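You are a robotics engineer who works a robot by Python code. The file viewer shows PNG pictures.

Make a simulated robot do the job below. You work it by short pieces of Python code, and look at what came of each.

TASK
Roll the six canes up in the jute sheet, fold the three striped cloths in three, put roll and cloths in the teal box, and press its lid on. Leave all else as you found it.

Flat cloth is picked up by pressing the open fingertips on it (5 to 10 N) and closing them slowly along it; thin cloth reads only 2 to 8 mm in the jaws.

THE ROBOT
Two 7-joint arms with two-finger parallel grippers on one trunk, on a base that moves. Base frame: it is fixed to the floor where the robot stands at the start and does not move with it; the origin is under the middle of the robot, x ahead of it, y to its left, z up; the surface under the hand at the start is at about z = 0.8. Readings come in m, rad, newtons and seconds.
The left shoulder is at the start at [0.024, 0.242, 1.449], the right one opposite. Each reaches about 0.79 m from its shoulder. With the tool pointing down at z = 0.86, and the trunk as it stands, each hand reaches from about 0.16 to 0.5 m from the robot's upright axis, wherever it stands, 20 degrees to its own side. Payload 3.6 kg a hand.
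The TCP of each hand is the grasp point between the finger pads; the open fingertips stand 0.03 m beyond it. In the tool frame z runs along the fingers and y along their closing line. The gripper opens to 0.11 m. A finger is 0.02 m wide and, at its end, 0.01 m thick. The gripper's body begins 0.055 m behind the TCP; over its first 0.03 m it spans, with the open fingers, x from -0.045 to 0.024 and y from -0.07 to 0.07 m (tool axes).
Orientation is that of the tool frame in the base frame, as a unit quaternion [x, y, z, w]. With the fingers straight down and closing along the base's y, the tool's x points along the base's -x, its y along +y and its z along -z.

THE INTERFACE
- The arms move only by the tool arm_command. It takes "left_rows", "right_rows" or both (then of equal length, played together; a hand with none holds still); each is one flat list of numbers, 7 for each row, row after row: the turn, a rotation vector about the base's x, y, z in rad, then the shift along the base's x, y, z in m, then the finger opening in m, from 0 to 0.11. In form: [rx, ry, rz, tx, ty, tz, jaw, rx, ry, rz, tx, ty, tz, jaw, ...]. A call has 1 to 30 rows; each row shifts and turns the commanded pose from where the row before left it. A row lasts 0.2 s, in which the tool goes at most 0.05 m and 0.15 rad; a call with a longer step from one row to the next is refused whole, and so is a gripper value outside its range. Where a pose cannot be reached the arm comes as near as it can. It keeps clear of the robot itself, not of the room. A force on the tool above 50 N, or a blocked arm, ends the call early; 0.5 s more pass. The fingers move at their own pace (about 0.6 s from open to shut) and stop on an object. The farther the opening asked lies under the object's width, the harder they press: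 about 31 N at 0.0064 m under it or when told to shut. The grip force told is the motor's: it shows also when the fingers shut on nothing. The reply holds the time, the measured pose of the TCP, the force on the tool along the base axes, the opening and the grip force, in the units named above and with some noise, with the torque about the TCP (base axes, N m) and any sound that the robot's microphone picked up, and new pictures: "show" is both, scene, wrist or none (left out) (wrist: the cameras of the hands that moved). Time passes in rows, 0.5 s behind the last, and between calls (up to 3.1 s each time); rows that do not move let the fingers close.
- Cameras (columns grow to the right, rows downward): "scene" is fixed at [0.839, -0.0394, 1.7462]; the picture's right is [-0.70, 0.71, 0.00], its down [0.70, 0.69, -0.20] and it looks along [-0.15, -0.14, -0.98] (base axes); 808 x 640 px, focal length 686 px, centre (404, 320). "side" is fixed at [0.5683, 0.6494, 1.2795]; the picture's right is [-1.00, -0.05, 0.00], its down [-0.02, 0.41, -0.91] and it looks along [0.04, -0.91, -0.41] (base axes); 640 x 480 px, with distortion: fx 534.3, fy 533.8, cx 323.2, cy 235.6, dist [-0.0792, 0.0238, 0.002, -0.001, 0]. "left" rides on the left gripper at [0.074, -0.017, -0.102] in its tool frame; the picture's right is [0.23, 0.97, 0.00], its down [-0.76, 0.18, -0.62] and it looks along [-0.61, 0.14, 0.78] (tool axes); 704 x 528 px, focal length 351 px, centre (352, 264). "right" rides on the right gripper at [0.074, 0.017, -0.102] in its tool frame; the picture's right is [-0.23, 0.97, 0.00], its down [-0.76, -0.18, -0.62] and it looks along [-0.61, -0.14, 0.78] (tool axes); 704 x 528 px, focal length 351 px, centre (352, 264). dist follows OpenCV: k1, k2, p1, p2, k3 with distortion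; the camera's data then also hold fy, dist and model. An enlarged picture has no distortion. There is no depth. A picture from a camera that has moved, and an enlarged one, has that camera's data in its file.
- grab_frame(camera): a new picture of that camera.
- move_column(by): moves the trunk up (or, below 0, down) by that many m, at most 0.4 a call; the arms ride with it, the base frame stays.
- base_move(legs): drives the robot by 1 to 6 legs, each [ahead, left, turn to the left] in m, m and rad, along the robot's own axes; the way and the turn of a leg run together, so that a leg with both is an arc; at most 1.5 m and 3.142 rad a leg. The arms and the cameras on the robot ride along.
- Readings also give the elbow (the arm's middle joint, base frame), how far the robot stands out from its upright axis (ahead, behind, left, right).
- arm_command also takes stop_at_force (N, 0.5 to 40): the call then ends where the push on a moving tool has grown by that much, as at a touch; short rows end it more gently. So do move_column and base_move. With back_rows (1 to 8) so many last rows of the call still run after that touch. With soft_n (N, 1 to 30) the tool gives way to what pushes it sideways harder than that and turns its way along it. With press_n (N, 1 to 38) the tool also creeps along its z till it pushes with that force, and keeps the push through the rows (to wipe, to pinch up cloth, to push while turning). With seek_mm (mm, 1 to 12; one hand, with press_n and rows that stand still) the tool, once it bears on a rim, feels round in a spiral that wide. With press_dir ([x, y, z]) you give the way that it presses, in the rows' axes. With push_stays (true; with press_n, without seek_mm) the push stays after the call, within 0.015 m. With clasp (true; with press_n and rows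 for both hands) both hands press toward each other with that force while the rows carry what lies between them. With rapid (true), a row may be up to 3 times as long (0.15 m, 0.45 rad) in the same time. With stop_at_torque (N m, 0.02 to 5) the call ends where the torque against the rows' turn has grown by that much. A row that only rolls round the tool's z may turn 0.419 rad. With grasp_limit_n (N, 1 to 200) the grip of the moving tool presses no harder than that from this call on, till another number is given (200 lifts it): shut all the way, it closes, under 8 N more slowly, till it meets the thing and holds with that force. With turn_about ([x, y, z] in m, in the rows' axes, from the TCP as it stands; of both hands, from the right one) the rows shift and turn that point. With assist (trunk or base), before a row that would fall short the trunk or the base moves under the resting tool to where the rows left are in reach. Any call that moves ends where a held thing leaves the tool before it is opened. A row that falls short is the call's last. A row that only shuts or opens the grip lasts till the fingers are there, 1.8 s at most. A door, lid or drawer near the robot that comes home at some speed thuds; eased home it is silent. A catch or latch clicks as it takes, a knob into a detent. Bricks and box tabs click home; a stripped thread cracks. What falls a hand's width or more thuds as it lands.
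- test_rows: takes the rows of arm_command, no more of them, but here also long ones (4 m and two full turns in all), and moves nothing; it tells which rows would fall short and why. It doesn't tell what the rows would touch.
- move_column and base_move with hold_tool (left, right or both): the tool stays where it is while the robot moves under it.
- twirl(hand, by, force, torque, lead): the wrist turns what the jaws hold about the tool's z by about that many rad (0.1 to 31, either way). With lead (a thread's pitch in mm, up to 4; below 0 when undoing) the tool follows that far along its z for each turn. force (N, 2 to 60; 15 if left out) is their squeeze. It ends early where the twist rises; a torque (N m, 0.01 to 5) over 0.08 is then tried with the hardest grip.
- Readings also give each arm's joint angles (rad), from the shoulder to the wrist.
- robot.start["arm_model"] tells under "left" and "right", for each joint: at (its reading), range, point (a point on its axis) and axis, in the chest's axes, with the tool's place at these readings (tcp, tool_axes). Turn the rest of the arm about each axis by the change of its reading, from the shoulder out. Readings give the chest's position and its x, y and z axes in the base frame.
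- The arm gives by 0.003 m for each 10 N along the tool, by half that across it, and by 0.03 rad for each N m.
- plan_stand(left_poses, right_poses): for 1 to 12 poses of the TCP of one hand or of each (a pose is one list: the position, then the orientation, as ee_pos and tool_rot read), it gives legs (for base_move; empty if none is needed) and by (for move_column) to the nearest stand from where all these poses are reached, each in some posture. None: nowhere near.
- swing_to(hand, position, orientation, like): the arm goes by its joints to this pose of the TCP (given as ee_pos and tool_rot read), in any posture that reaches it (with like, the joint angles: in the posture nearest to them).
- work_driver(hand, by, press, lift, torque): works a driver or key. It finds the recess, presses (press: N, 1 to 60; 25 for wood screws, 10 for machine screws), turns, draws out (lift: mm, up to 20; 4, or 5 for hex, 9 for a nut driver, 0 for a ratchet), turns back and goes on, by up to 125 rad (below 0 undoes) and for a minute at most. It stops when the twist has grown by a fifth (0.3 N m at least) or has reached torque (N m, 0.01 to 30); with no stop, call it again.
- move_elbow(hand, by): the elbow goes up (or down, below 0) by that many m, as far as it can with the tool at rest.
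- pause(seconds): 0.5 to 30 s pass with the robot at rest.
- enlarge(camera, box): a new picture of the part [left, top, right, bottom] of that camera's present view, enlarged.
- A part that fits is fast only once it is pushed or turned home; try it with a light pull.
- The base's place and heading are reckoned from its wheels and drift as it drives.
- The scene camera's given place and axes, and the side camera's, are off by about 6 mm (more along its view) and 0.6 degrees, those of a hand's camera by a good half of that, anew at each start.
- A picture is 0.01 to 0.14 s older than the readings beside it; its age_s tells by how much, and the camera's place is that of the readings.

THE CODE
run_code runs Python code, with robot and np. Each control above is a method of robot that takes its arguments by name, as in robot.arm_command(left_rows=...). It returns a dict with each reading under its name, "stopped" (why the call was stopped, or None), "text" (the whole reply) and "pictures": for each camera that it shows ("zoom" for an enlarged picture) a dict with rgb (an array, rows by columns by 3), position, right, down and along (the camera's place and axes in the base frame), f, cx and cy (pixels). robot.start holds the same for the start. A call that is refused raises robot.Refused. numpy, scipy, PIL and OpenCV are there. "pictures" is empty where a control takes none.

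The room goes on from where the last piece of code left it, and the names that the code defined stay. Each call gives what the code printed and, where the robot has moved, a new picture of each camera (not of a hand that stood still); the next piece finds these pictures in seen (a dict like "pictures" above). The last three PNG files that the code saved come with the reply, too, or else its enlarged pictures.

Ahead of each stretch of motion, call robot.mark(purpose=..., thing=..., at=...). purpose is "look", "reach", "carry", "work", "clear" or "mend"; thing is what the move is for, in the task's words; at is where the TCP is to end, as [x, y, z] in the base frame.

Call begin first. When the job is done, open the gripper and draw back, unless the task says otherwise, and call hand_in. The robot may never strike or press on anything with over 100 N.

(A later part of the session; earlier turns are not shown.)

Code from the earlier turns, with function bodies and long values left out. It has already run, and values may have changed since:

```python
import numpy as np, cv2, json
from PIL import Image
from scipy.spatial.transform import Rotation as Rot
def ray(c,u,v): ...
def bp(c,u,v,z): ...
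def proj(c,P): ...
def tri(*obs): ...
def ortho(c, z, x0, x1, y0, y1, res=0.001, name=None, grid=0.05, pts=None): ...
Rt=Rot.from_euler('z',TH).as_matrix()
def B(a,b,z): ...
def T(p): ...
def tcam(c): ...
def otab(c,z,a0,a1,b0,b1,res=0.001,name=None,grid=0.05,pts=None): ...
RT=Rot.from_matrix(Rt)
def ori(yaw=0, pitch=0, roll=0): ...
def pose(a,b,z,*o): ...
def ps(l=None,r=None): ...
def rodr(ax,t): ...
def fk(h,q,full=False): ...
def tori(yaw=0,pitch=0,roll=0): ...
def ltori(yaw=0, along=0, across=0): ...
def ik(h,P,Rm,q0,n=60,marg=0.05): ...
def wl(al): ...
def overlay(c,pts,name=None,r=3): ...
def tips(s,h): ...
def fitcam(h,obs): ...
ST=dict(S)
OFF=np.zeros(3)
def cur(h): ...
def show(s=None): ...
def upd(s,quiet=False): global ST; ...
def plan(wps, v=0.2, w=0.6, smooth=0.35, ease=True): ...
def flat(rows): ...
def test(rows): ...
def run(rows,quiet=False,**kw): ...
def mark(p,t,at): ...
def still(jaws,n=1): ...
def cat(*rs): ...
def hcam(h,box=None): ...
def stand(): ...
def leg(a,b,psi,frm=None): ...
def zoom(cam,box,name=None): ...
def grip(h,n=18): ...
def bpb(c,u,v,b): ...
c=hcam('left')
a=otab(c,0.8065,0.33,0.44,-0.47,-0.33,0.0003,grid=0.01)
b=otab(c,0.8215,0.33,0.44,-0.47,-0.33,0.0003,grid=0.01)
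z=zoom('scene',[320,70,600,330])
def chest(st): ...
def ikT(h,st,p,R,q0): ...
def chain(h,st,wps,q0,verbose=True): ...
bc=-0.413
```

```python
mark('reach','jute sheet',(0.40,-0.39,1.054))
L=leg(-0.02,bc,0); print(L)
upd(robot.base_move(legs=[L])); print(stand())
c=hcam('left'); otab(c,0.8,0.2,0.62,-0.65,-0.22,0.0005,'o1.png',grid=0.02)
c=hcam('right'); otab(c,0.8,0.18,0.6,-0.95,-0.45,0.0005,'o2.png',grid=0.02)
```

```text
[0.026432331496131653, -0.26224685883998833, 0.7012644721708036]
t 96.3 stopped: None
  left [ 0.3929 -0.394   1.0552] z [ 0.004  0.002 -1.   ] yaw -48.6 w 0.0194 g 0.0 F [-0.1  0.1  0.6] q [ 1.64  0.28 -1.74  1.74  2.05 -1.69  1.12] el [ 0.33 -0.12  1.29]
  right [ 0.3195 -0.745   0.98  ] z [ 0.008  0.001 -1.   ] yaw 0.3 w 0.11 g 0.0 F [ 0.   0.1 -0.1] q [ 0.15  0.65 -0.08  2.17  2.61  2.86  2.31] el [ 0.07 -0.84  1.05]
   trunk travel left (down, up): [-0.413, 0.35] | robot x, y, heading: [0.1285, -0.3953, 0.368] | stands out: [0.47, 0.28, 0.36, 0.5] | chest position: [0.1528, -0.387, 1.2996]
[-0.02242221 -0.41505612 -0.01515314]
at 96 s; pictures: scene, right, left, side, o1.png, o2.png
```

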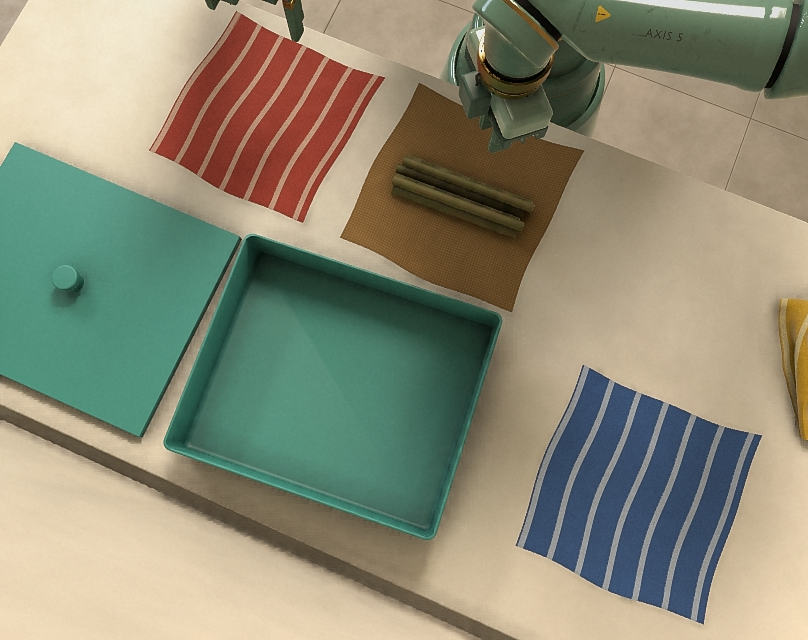

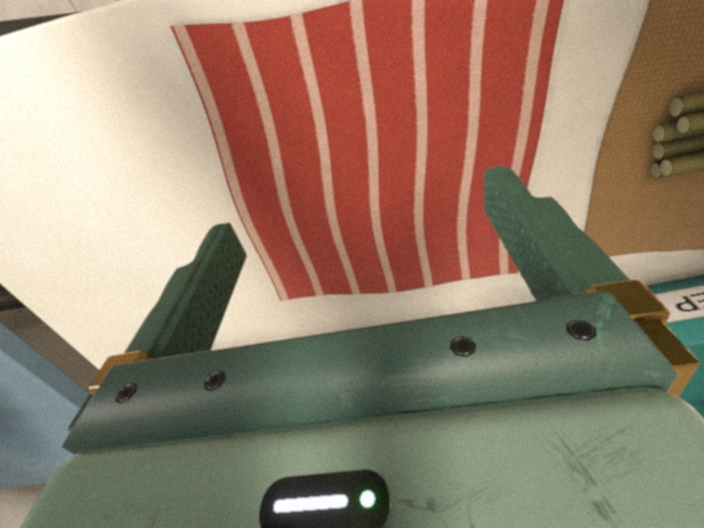

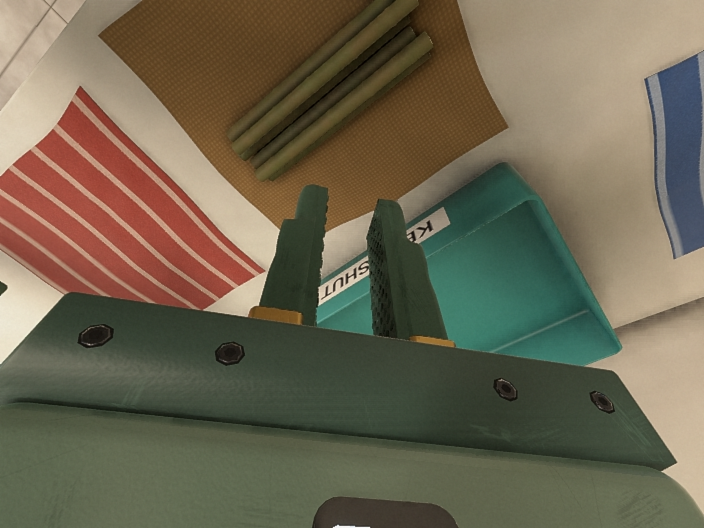

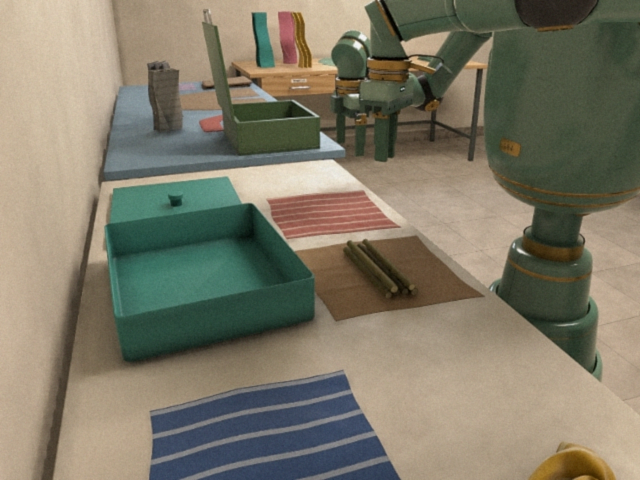

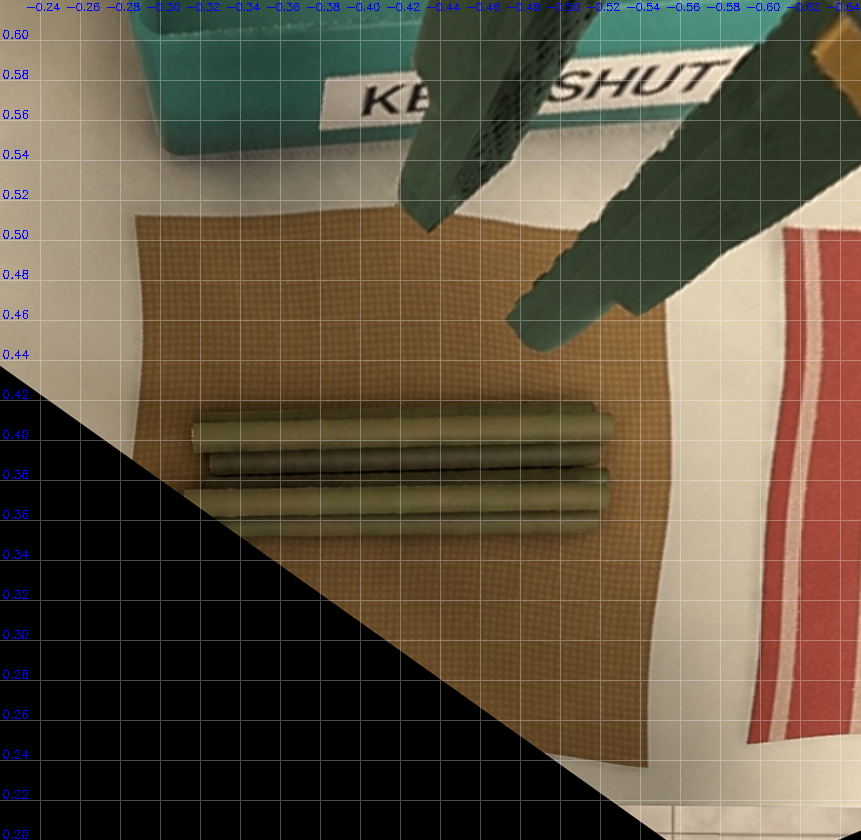

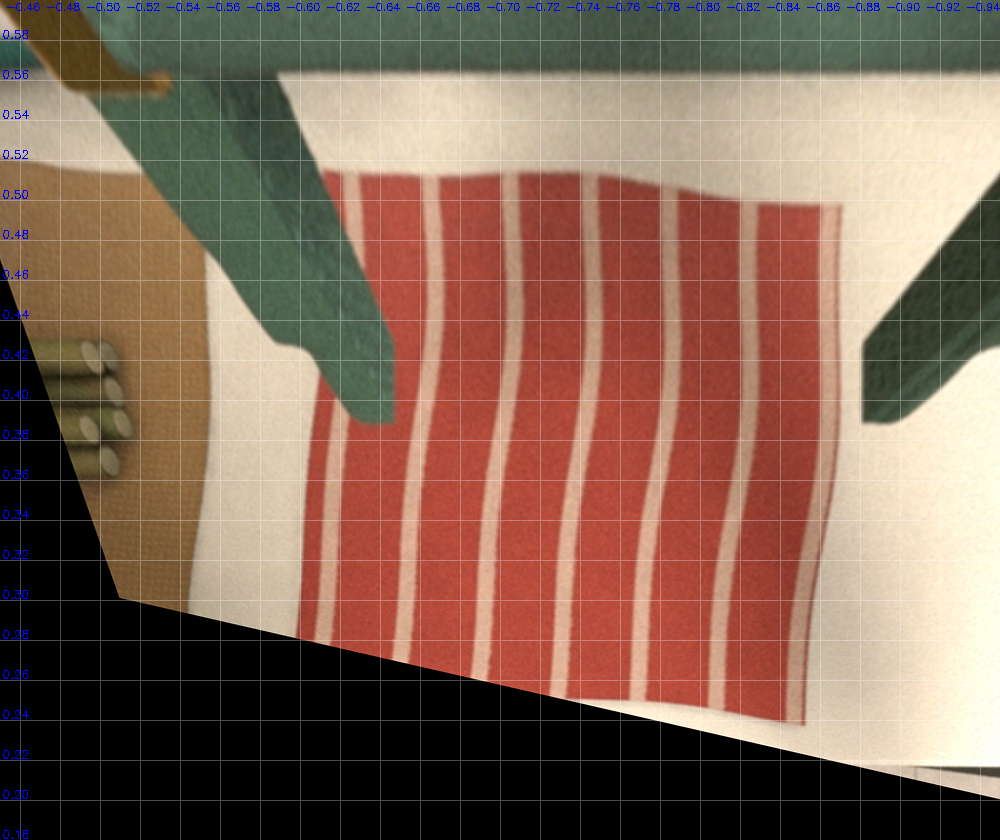

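```python
def curst():
    s=stand(); return (s[0],s[1],s[2],ST['chest position'][2])
def chestT():
    return T(ST['chest position'])-OFF, Rt.T@np.array(ST['chest axes']).T
def fkT(h,q):
    o,Rc=chestT(); p,r,pts,ax=fk(h,q,True); return Rc@p+o,Rc@r,pts@Rc.T+o
pr=(0.46,-0.52,0.96); Rr=tori(90)
q,e,el=ikT('right',curst(),pr,Rr,[0.9,0.2,-1.3,1.2,1.5,-1.7,0.0]); print(q.round(2),e,el)
q0=np.array(ST['right_joint angles'])
for s in np.linspace(0,1,11):
    p,r,pts=fkT('right',q0+(q-q0)*s); print(round(s,1),p.round(3),r[:,2].round(2),pts[3].round(2))
qR=q
```

```text
[ 1.1   0.39 -1.25  1.48  1.71 -1.97  0.08] 3.929116321330256e-05 [ 0.28329176 -0.74945107  1.15207181]
0.0 [ 0.319 -0.745  0.981] [ 0.01  0.   -1.  ] [ 0.07 -0.84  1.05]
0.1 [ 0.401 -0.783  0.994] [ 0.33 -0.31 -0.89] [ 0.1  -0.84  1.05]
0.2 [ 0.482 -0.788  1.045] [ 0.65 -0.47 -0.6 ] [ 0.12 -0.83  1.05]
0.3 [ 0.547 -0.748  1.115] [ 0.9  -0.39 -0.21] [ 0.14 -0.82  1.06]
0.4 [ 0.58  -0.667  1.18 ] [ 0.98 -0.1   0.15] [ 0.17 -0.81  1.06]
0.5 [ 0.575 -0.561  1.215] [0.89 0.32 0.34] [ 0.19 -0.8   1.07]
0.6 [ 0.54  -0.459  1.204] [0.63 0.72 0.28] [ 0.21 -0.79  1.09]
0.7 [ 0.49  -0.393  1.146] [ 0.31  0.95 -0.02] [ 0.23 -0.78  1.1 ]
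0.8 [ 0.451 -0.383  1.064] [ 0.05  0.89 -0.45] [ 0.25 -0.77  1.12]
0.9 [ 0.439 -0.433  0.99 ] [-0.06  0.54 -0.84] [ 0.27 -0.76  1.13]
1.0 [ 0.461 -0.521  0.961] [ 0. -0. -1.] [ 0.28 -0.75  1.15]
at 96 s; pictures: none, as the robot has not moved
```

```python
mark('reach','jute sheet',(0.488,-0.335,0.83))
run(plan({'left':[((0.47,-0.32,0.93),tori(-90),0.032)]},v=0.18),quiet=True)
pr=(0.45,-0.60,0.96)
q,e,el=ikT('right',curst(),pr,Rr,qR); print(q.round(2),e)
try:
    upd(robot.swing_to(hand='right',position=list(map(float,B(*pr))),orientation=list(map(float,(RT*Rr).as_quat())),like=list(map(float,q))))
except robot.Refused as ex: print('refused',ex)
```

```text
[ 1.05  0.61 -1.2   1.62  1.73 -1.95 -0.02] 0.00017636544122162268
t 104.2 stopped: None
  left [ 0.4697 -0.3197  0.9298] z [ 0.001  0.003 -1.   ] yaw -90.0 w 0.0324 g 0.0 F [-0.4 -0.2  0.7] q [ 1.3   0.36 -1.64  1.36  1.76 -1.59 -0.05] el [ 0.31 -0.09  1.2 ]
  right [ 0.4506 -0.5996  0.9597] z [ 0.001  0.003 -1.   ] yaw 89.9 w 0.11 g 0.1 F [-0.2  0.1  0.1] q [ 1.05  0.61 -1.22  1.62  1.73 -1.93 -0.02] el [ 0.26 -0.81  1.16]
   trunk travel left (down, up): [-0.413, 0.35] | robot x, y, heading: [0.1284, -0.3952, 0.368] | stands out: [0.55, 0.28, 0.39, 0.47] | chest position: [0.1529, -0.3871, 1.2998]
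at 104 s; pictures: scene, right, left, side
```

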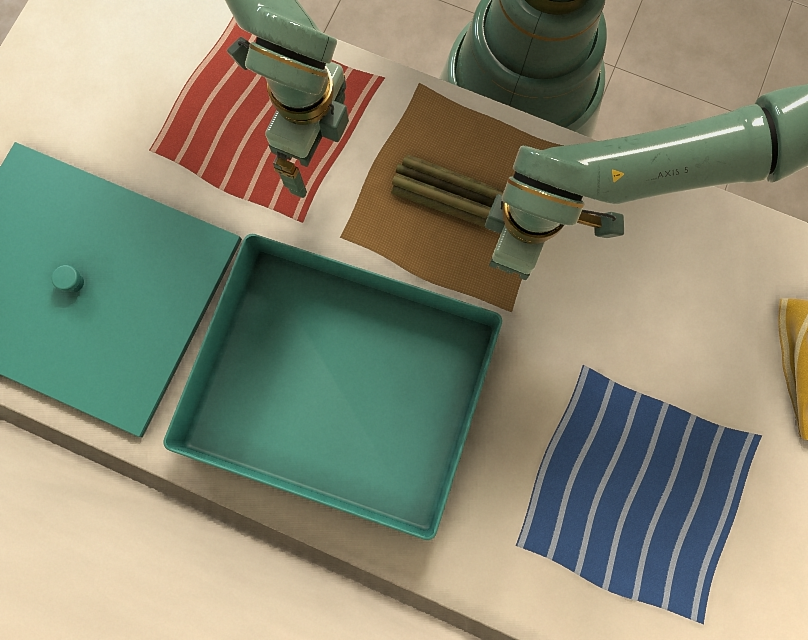

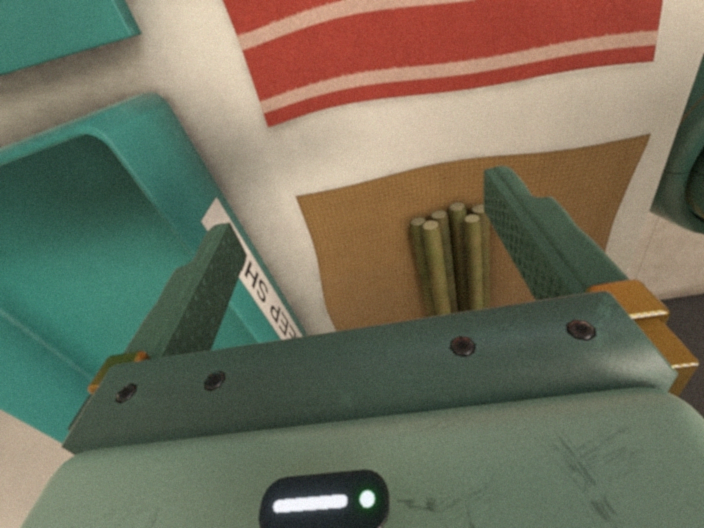

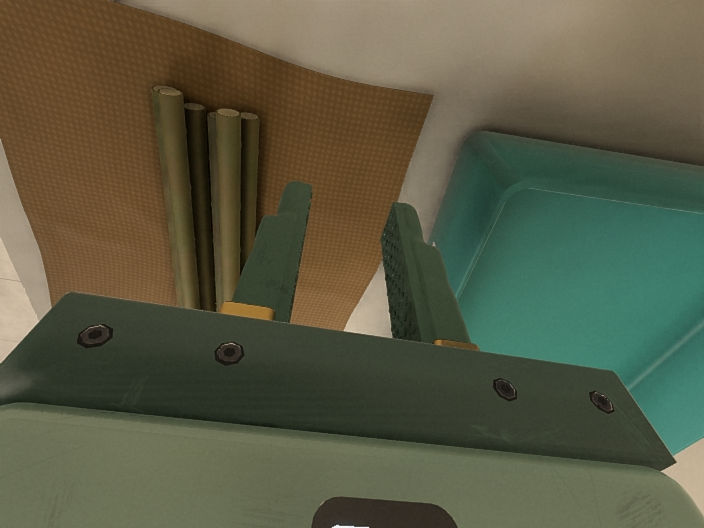

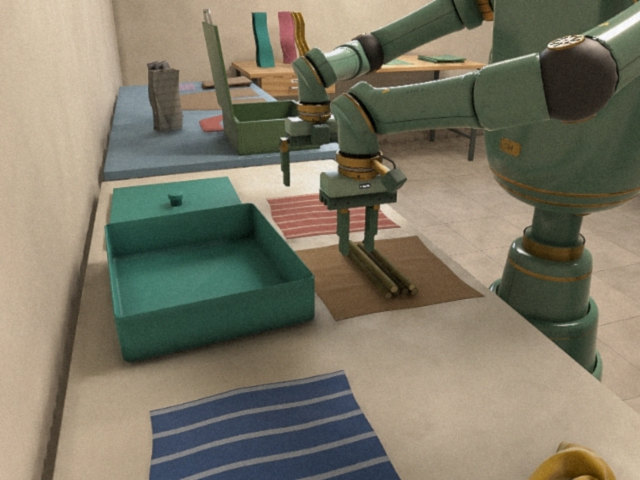

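```python
def both(name,z,a0,a1,b0,b1,res=0.0005,grid=0.02):
    ims=[otab(hcam(h),z,a0,a1,b0,b1,res,grid=grid) for h in ('left','right')]
    Image.fromarray(np.hstack(ims) if (b1-b0)<=(a1-a0)*1.3 else np.vstack(ims)).save(name)
both('o1.png',0.80,0.33,0.58,-0.58,-0.26)
HS=(('left',1),('right',-1))
def two(wl,bc,half,v=0.2,w=0.6,**kw):
    # wl: list of (a,z,pitch,jaw[,speed]); a may be a pair (left,right)
    W={}
    for i,(h,sg) in enumerate(HS):
        W[h]=[]
        for x in wl:
            a=x[0][i] if isinstance(x[0],(tuple,list)) else x[0]; z=x[1][i] if isinstance(x[1],(tuple,list)) else x[1]
            W[h].append(((a,bc+sg*half,z),tori(-90*sg,x[2]),x[3])+tuple(x[4:]))
    return plan(W,v,w,**kw)
for half in (0.075,0.068):
    r=two([(0.49,0.87,0,0.032),(0.49,0.83,0,0.032),(0.35,0.85,-15,0.0),(0.39,0.83,-15,0.08),(0.36,0.86,55,0.05)],-0.417,half,v=0.22,w=0.7,ease=False)
    print(len(r['left']),test(r))
```

```text
20 every row is in reach
20 every row is in reach
at 104 s; pictures: scene, side, o1.png
```

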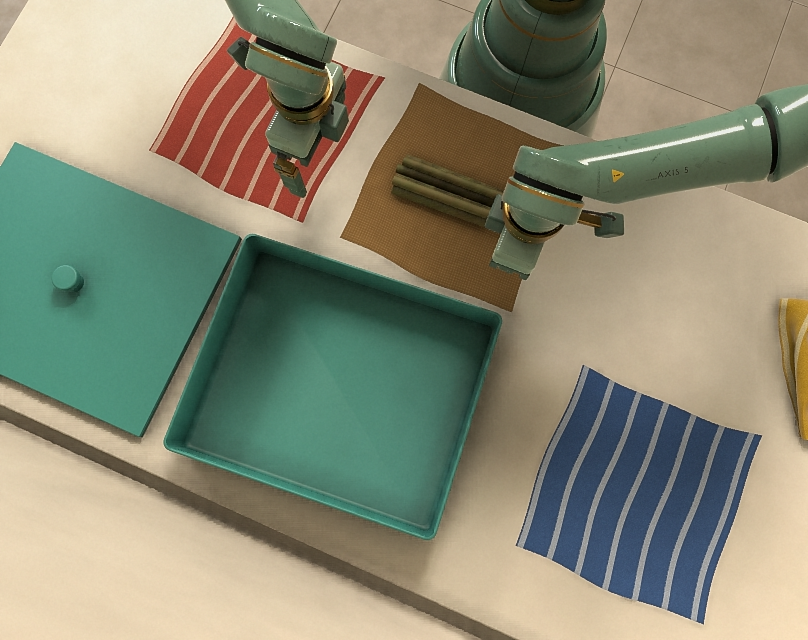

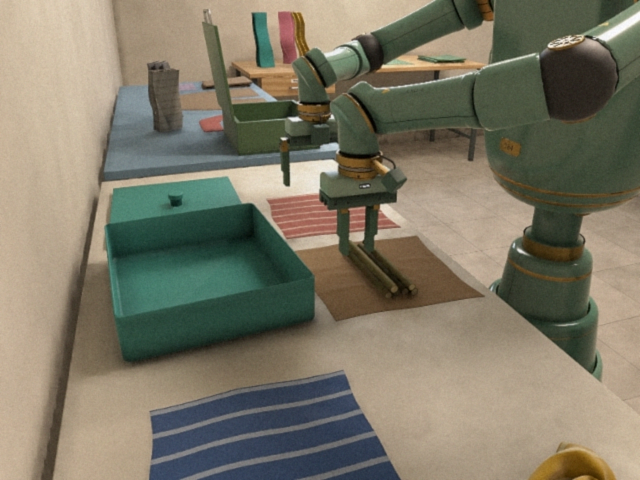

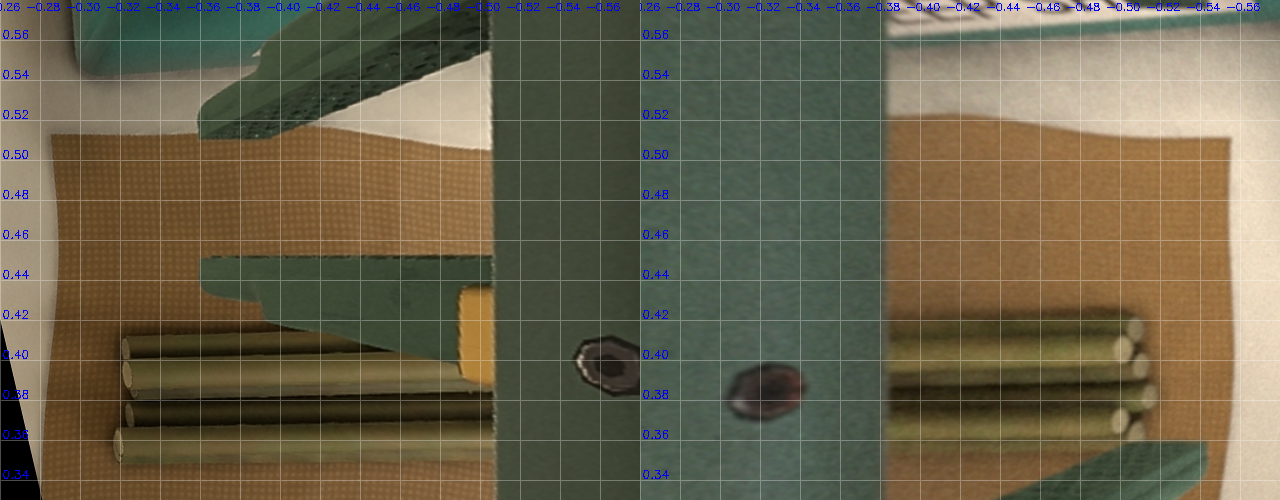

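```python
bc=-0.42; half=0.07
mark('reach','jute sheet',(0.493,bc+half,0.83))
r=two([(0.49,0.88,0,0.030),(0.493,0.836,0,0.030,0.06)],bc,half,v=0.15)
run(r,quiet=True,grasp_limit_n=200)
run(still({'left':0.030,'right':0.030},6),press_n=7)
```

```text
t 108.1 stopped: None
  left [ 0.4928 -0.3506  0.8278] z [ 0.003 -0.005 -1.   ] yaw -90.1 w 0.0294 g 0.1 F [-1.7 -0.4  8.4] q [ 1.11  0.08 -1.6   0.8   1.61 -1.37 -0.38] el [ 0.29 -0.18  1.14]
  right [ 0.4928 -0.4908  0.8334] z [ 0.005  0.003 -1.   ] yaw 89.8 w 0.03 g 0.2 F [0.7 0.2 6.3] q [ 0.98  0.1  -1.26  0.86  1.38 -1.56 -0.36] el [ 0.28 -0.66  1.11]
   left joints allow a turn about the tool's z of: [2.618, -3.316] | right joints allow a turn about the tool's z of: [3.491, -2.618] | trunk travel left (down, up): [-0.413, 0.35] | robot x, y, heading: [0.1284, -0.3952, 0.368] | stands out: [0.57, 0.28, 0.3, 0.32] | chest position: [0.1516, -0.3876, 1.2999]
at 108 s; pictures: scene, right, left, side
```

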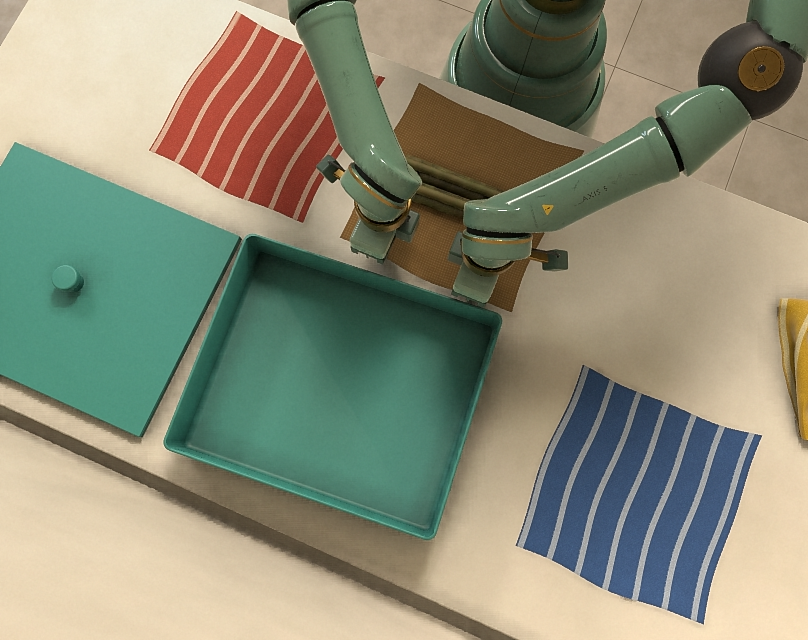

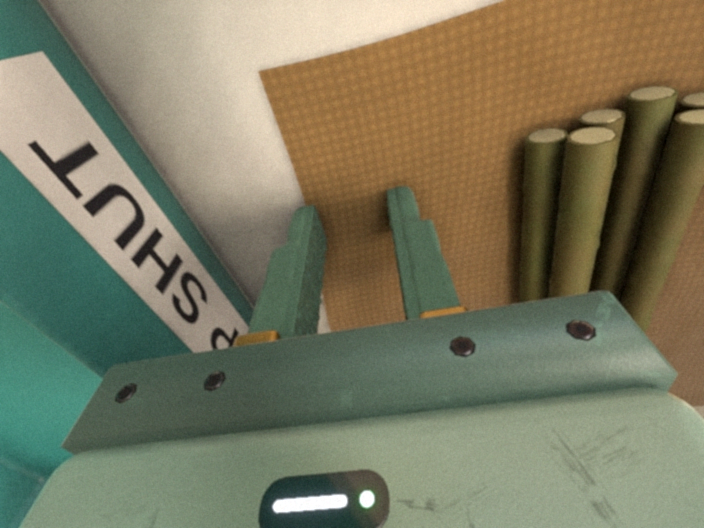

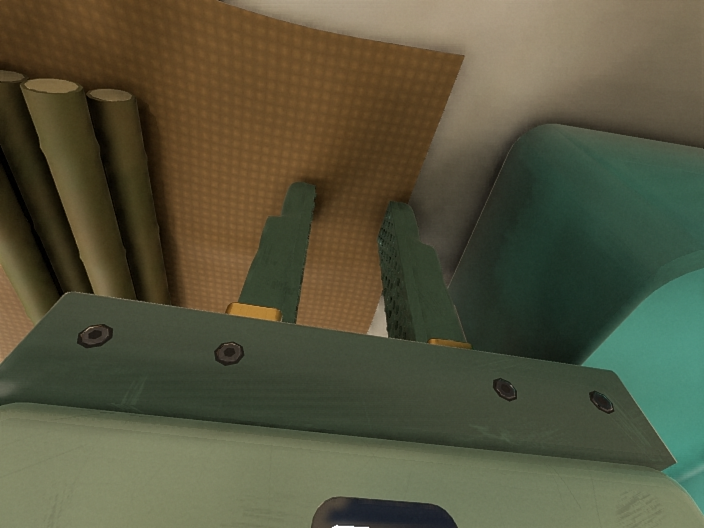

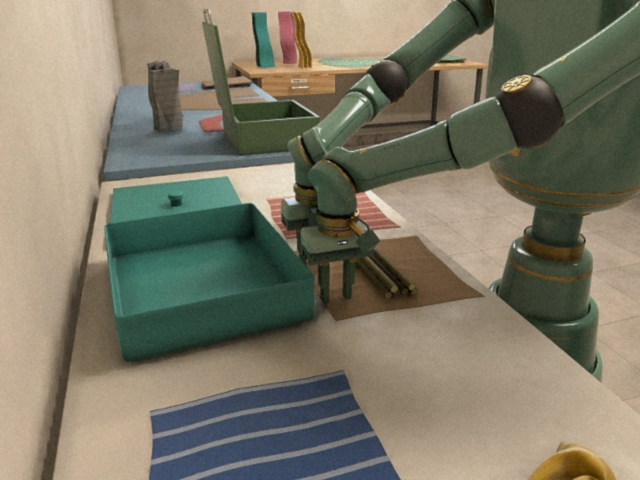

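```python
def pinch(hs,dirs,w0,n=7,step=0.004,follow=1.0):
    # dirs: table-frame unit vectors toward the finger that is to stay put
    rows={}
    for h in hs:
        R=[]; w=w0
        while w>1e-6:
            w2=max(0,w-step); 
            if w2<0.003: w2=0
            d=Rt@(np.array(dirs[h],float)*(max(w,0.004)-max(w2,0.004))/2*follow); R.append([0,0,0,*d,w2]); w=w2
        R+= [[0,0,0,0,0,0,0]]*2
        rows[h]=np.array(R)
    return run(rows,press_n=n)
mark('work','jute sheet',(0.48,bc+half,0.828))
pinch(('left','right'),{'left':(-1,0,0),'right':(-1,0,0)},0.030)
zoom('left',[200,80,520,320],'z1.png'); zoom('right',[200,80,520,320],'z2.png'); zoom('side',[290,230,450,350],'z3.png');
```

```text
t 114.9 stopped: None
  left [ 0.4799 -0.3504  0.8278] z [ 0.009 -0.003 -1.   ] yaw -90.1 w 0.0023 g 5.0 F [ 0.6 -0.4  7.2] q [ 1.1   0.12 -1.62  0.92  1.58 -1.38 -0.3 ] el [ 0.29 -0.17  1.14]
  right [ 0.48   -0.4894  0.8334] z [ 0.004  0.005 -1.   ] yaw 90.1 w 0.0067 g 15.5 F [-0.1  0.9  7.1] q [ 0.96  0.14 -1.27  0.96  1.38 -1.59 -0.3 ] el [ 0.27 -0.67  1.11]
   left joints allow a turn about the tool's z of: [2.618, -3.316] | right joints allow a turn about the tool's z of: [3.316, -2.618] | trunk travel left (down, up): [-0.413, 0.35] | robot x, y, heading: [0.1284, -0.3952, 0.368] | stands out: [0.56, 0.28, 0.32, 0.33] | chest position: [0.1518, -0.3874, 1.2998]
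at 115 s; pictures: scene, right, left, side, z1.png, z2.png, z3.png
```

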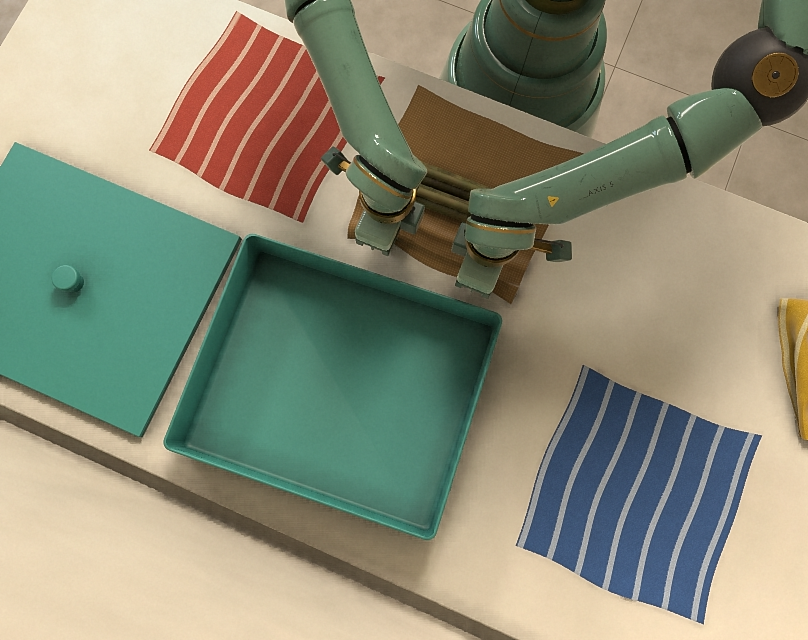

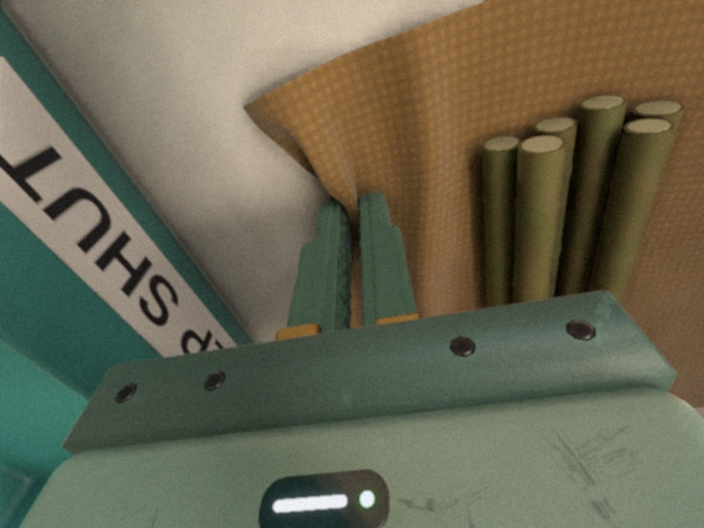

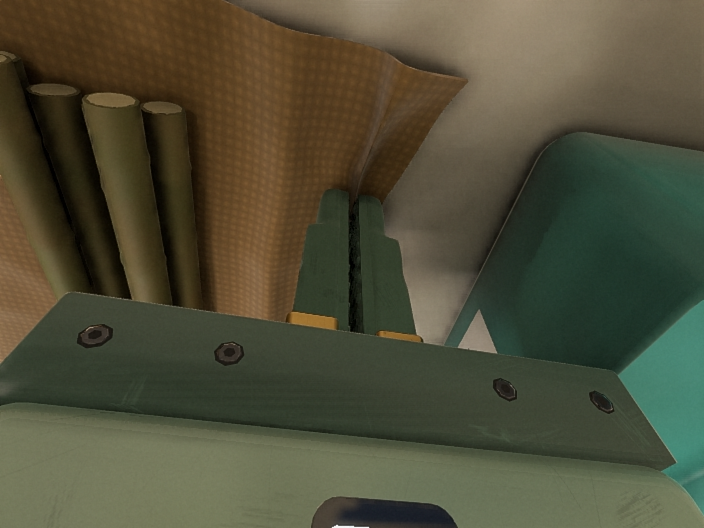

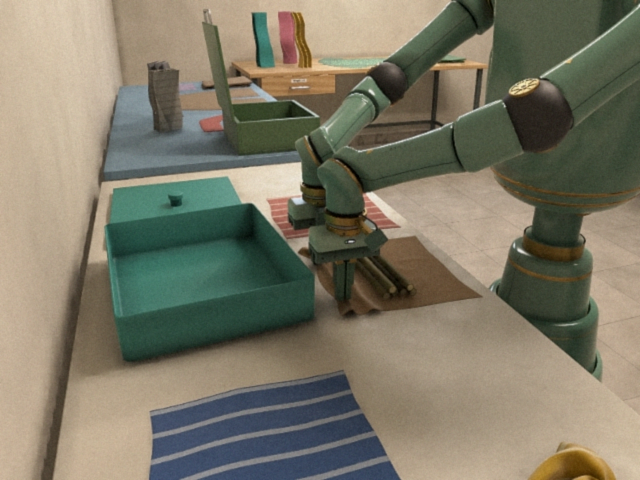

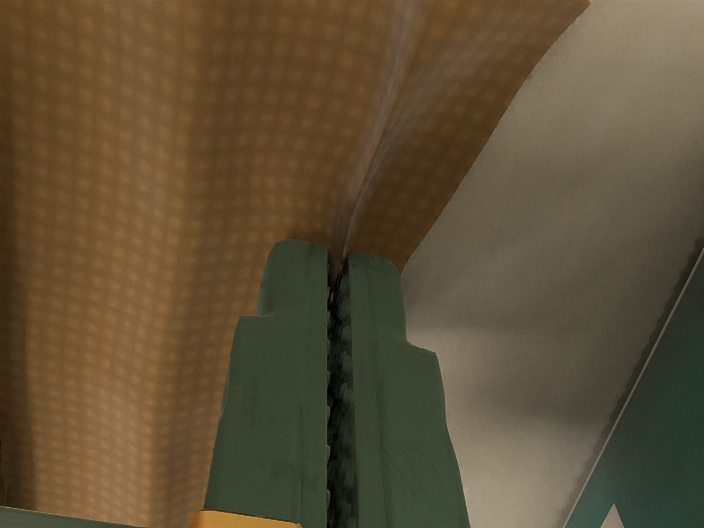

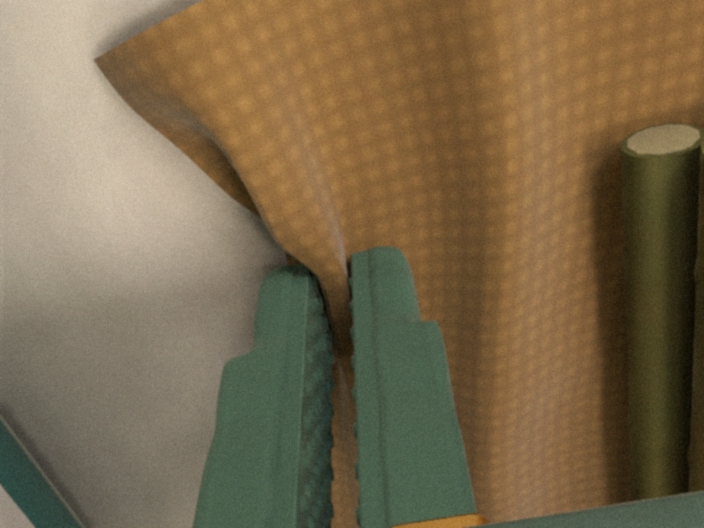

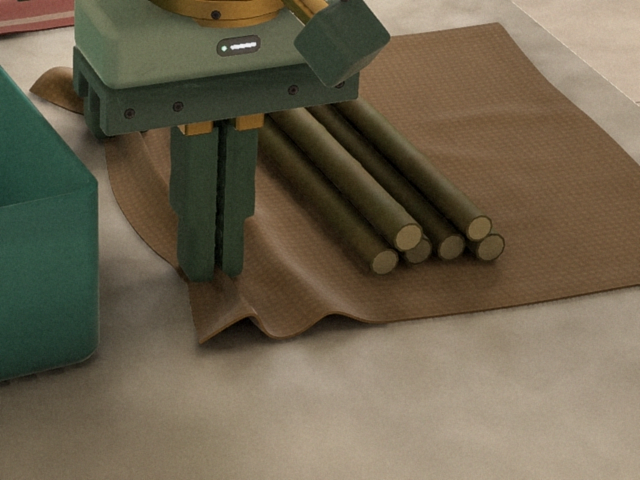

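```python
DZ={'left':0.0,'right':0.0055}; DA={'left':0.0,'right':0.002}
def tipw(wl,bc,half,v=0.08,w=0.5,**kw):
    # wl: (a_tip,z_tip,pitch,jaw[,speed])
    W={}
    for i,(h,sg) in enumerate(HS):
        W[h]=[]
        for x in wl:
            a=x[0][i] if isinstance(x[0],(tuple,list)) else x[0]; R=tori(-90*sg,x[2])
            W[h].append((np.array([a+DA[h],bc+sg*half,x[1]+DZ[h]])-R.apply([0,0,0.03]),R,x[3])+tuple(x[4:]))
    return plan(W,v,w,**kw)
mark('work','jute sheet',(0.35,bc+half,0.86))
r=tipw([(0.475,0.815,0,0),(0.463,0.838,5,0),(0.443,0.855,12,0),(0.418,0.861,20,0),(0.39,0.852,30,0),(0.369,0.838,40,0)],bc,half,v=0.06)
print(len(r['left']),test(r)); run(r)
zoom('side',[300,210,460,330],'z3.png'); zoom('scene',[320,70,600,330],'z1.png');
```

```text
16 every row is in reach
t 118.5 stopped: None
  left [ 0.349  -0.3501  0.8587] z [ 0.632 -0.002 -0.775] yaw -90.2 w 0.0023 g 5.1 F [ 0.  -1.   0.8] q [ 0.96  0.4  -1.9   1.89  0.61 -1.74  0.83] el [ 0.25 -0.08  1.11]
  right [ 0.3508 -0.4905  0.8636] z [ 0.641 -0.006 -0.767] yaw 89.6 w 0.0061 g 13.6 F [0.3 1.5 0.2] q [ 0.66  0.47 -1.55  1.92  0.45 -1.75  0.53] el [ 0.19 -0.77  1.06]
   left joints allow a turn about the tool's z of: [4.363, -3.491] | right joints allow a turn about the tool's z of: [3.316, -4.363] | trunk travel left (down, up): [-0.413, 0.35] | robot x, y, heading: [0.1284, -0.3952, 0.368] | stands out: [0.4, 0.28, 0.4, 0.41] | chest position: [0.1528, -0.3869, 1.3003]
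at 119 s; pictures: scene, right, left, side, z3.png, z1.png
```

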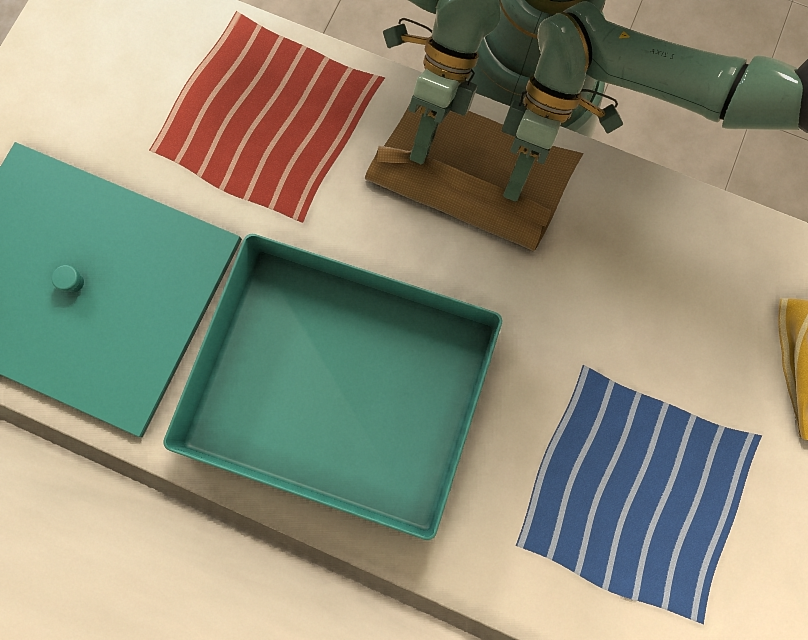

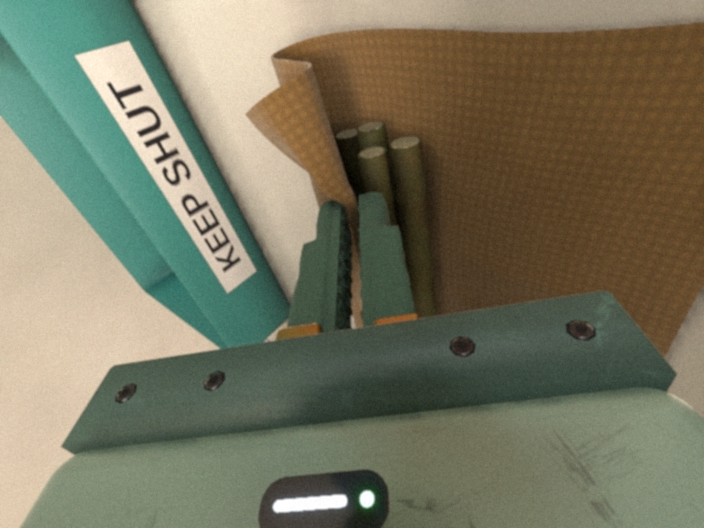

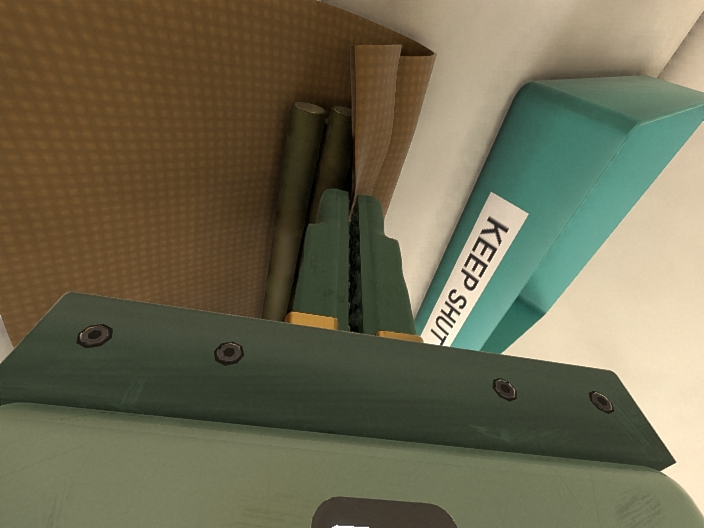

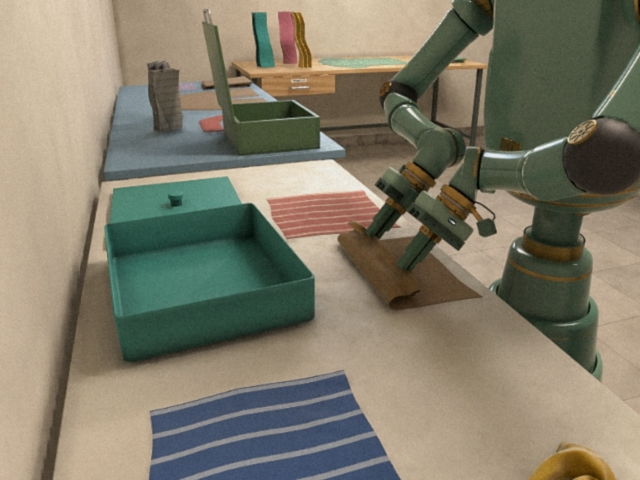

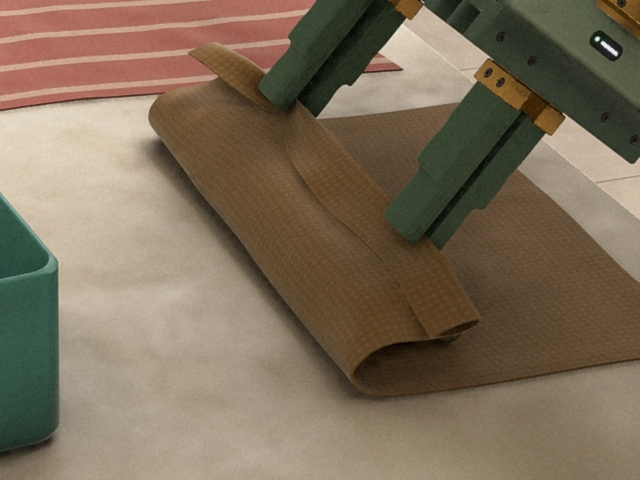

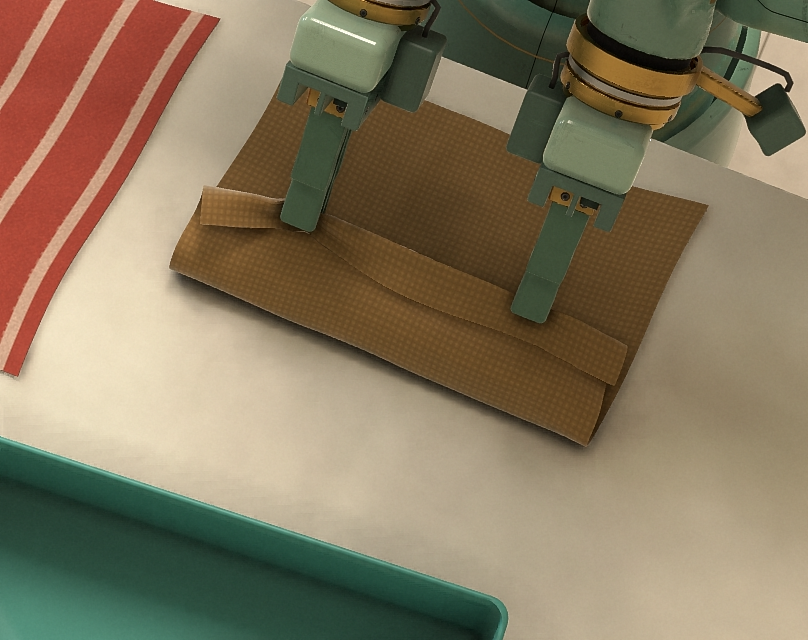

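```python
z=zoom('scene',[320,70,600,330]); otab(z,0.815,0.22,0.48,-0.58,-0.24,0.0004,'o2.png',grid=0.02)
both('o1.png',0.8065,0.28,0.48,-0.58,-0.26,res=0.0004,grid=0.02)
zs_=zoom('side',[300,210,460,330])
for uv in [(354,378),(362,357),(385,345),(430,339),(478,322),(380,396)]: print(uv,bpb(zs_,*uv,-0.284))
```

```text
(354, 378) [ 0.421  -0.284   0.8105]
(362, 357) [ 0.4179 -0.284   0.82  ]
(385, 345) [ 0.4076 -0.284   0.8239]
(430, 339) [ 0.3868 -0.284   0.8228]
(478, 322) [ 0.3647 -0.284   0.827 ]
(380, 396) [ 0.4084 -0.284   0.7992]
at 120 s; pictures: o2.png, o1.png
```

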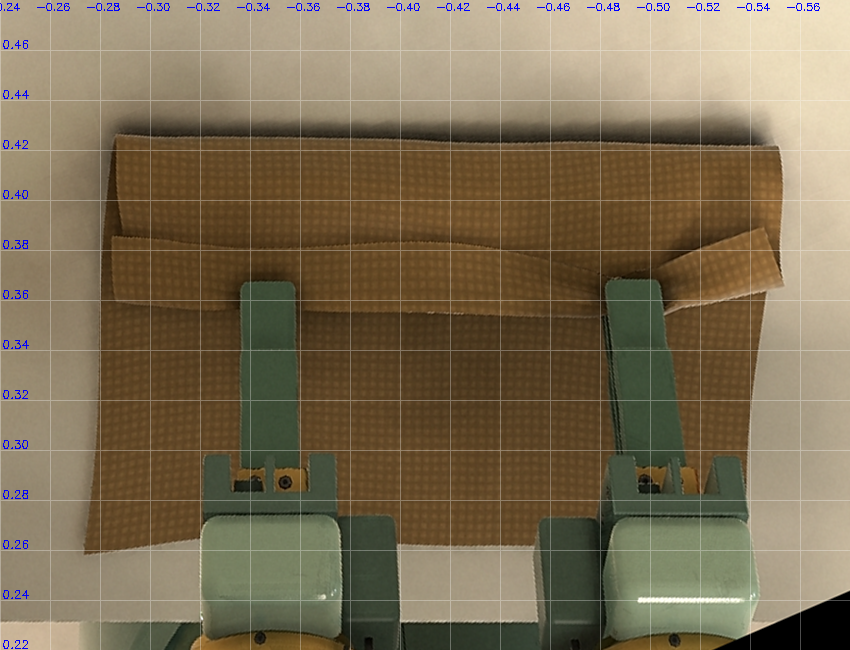

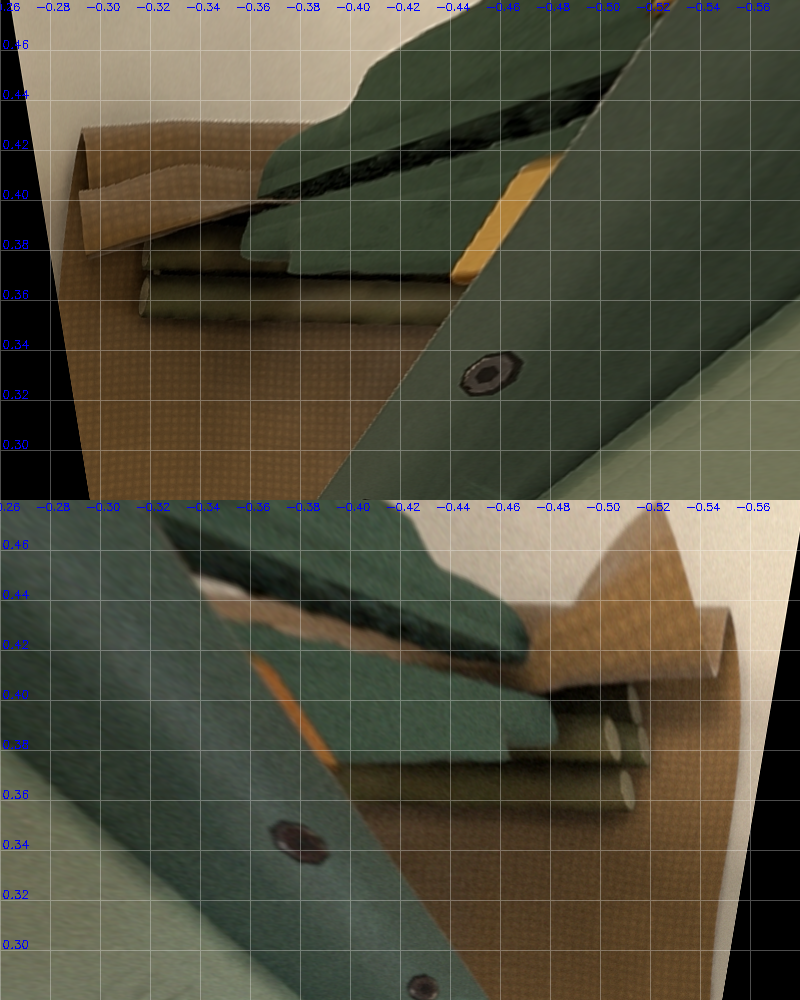

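```python
mark('work','jute sheet',(0.322,bc+half,0.845))
r=tipw([(0.353,0.833,40,0),(0.342,0.823,40,0)],bc,half,v=0.025)
run(r)
zs_=zoom('side',[320,230,480,350],'z3.png')
z=zoom('scene',[320,70,600,330]); otab(z,0.815,0.20,0.48,-0.58,-0.24,0.0004,'o2.png',grid=0.02)
```

```text
t 121.8 stopped: None
  left [ 0.3225 -0.3497  0.8452] z [ 0.647  0.002 -0.763] yaw -89.7 w 0.0023 g 4.9 F [-0.3 -1.2  1.4] q [ 0.91  0.39 -1.94  1.9   0.56 -1.8   0.91] el [ 0.24 -0.08  1.09]
  right [ 0.3249 -0.4901  0.8511] z [ 0.641  0.001 -0.767] yaw 90.2 w 0.0061 g 13.0 F [-0.2  1.5  0.4] q [ 0.63  0.47 -1.6   1.94  0.4  -1.77  0.58] el [ 0.18 -0.77  1.05]
   left joints allow a turn about the tool's z of: [4.538, -3.491] | right joints allow a turn about the tool's z of: [3.491, -4.363] | trunk travel left (down, up): [-0.413, 0.35] | robot x, y, heading: [0.1284, -0.3952, 0.368] | stands out: [0.38, 0.28, 0.4, 0.42] | chest position: [0.1528, -0.387, 1.2994]
at 122 s; pictures: scene, right, left, side, z3.png, o2.png
```

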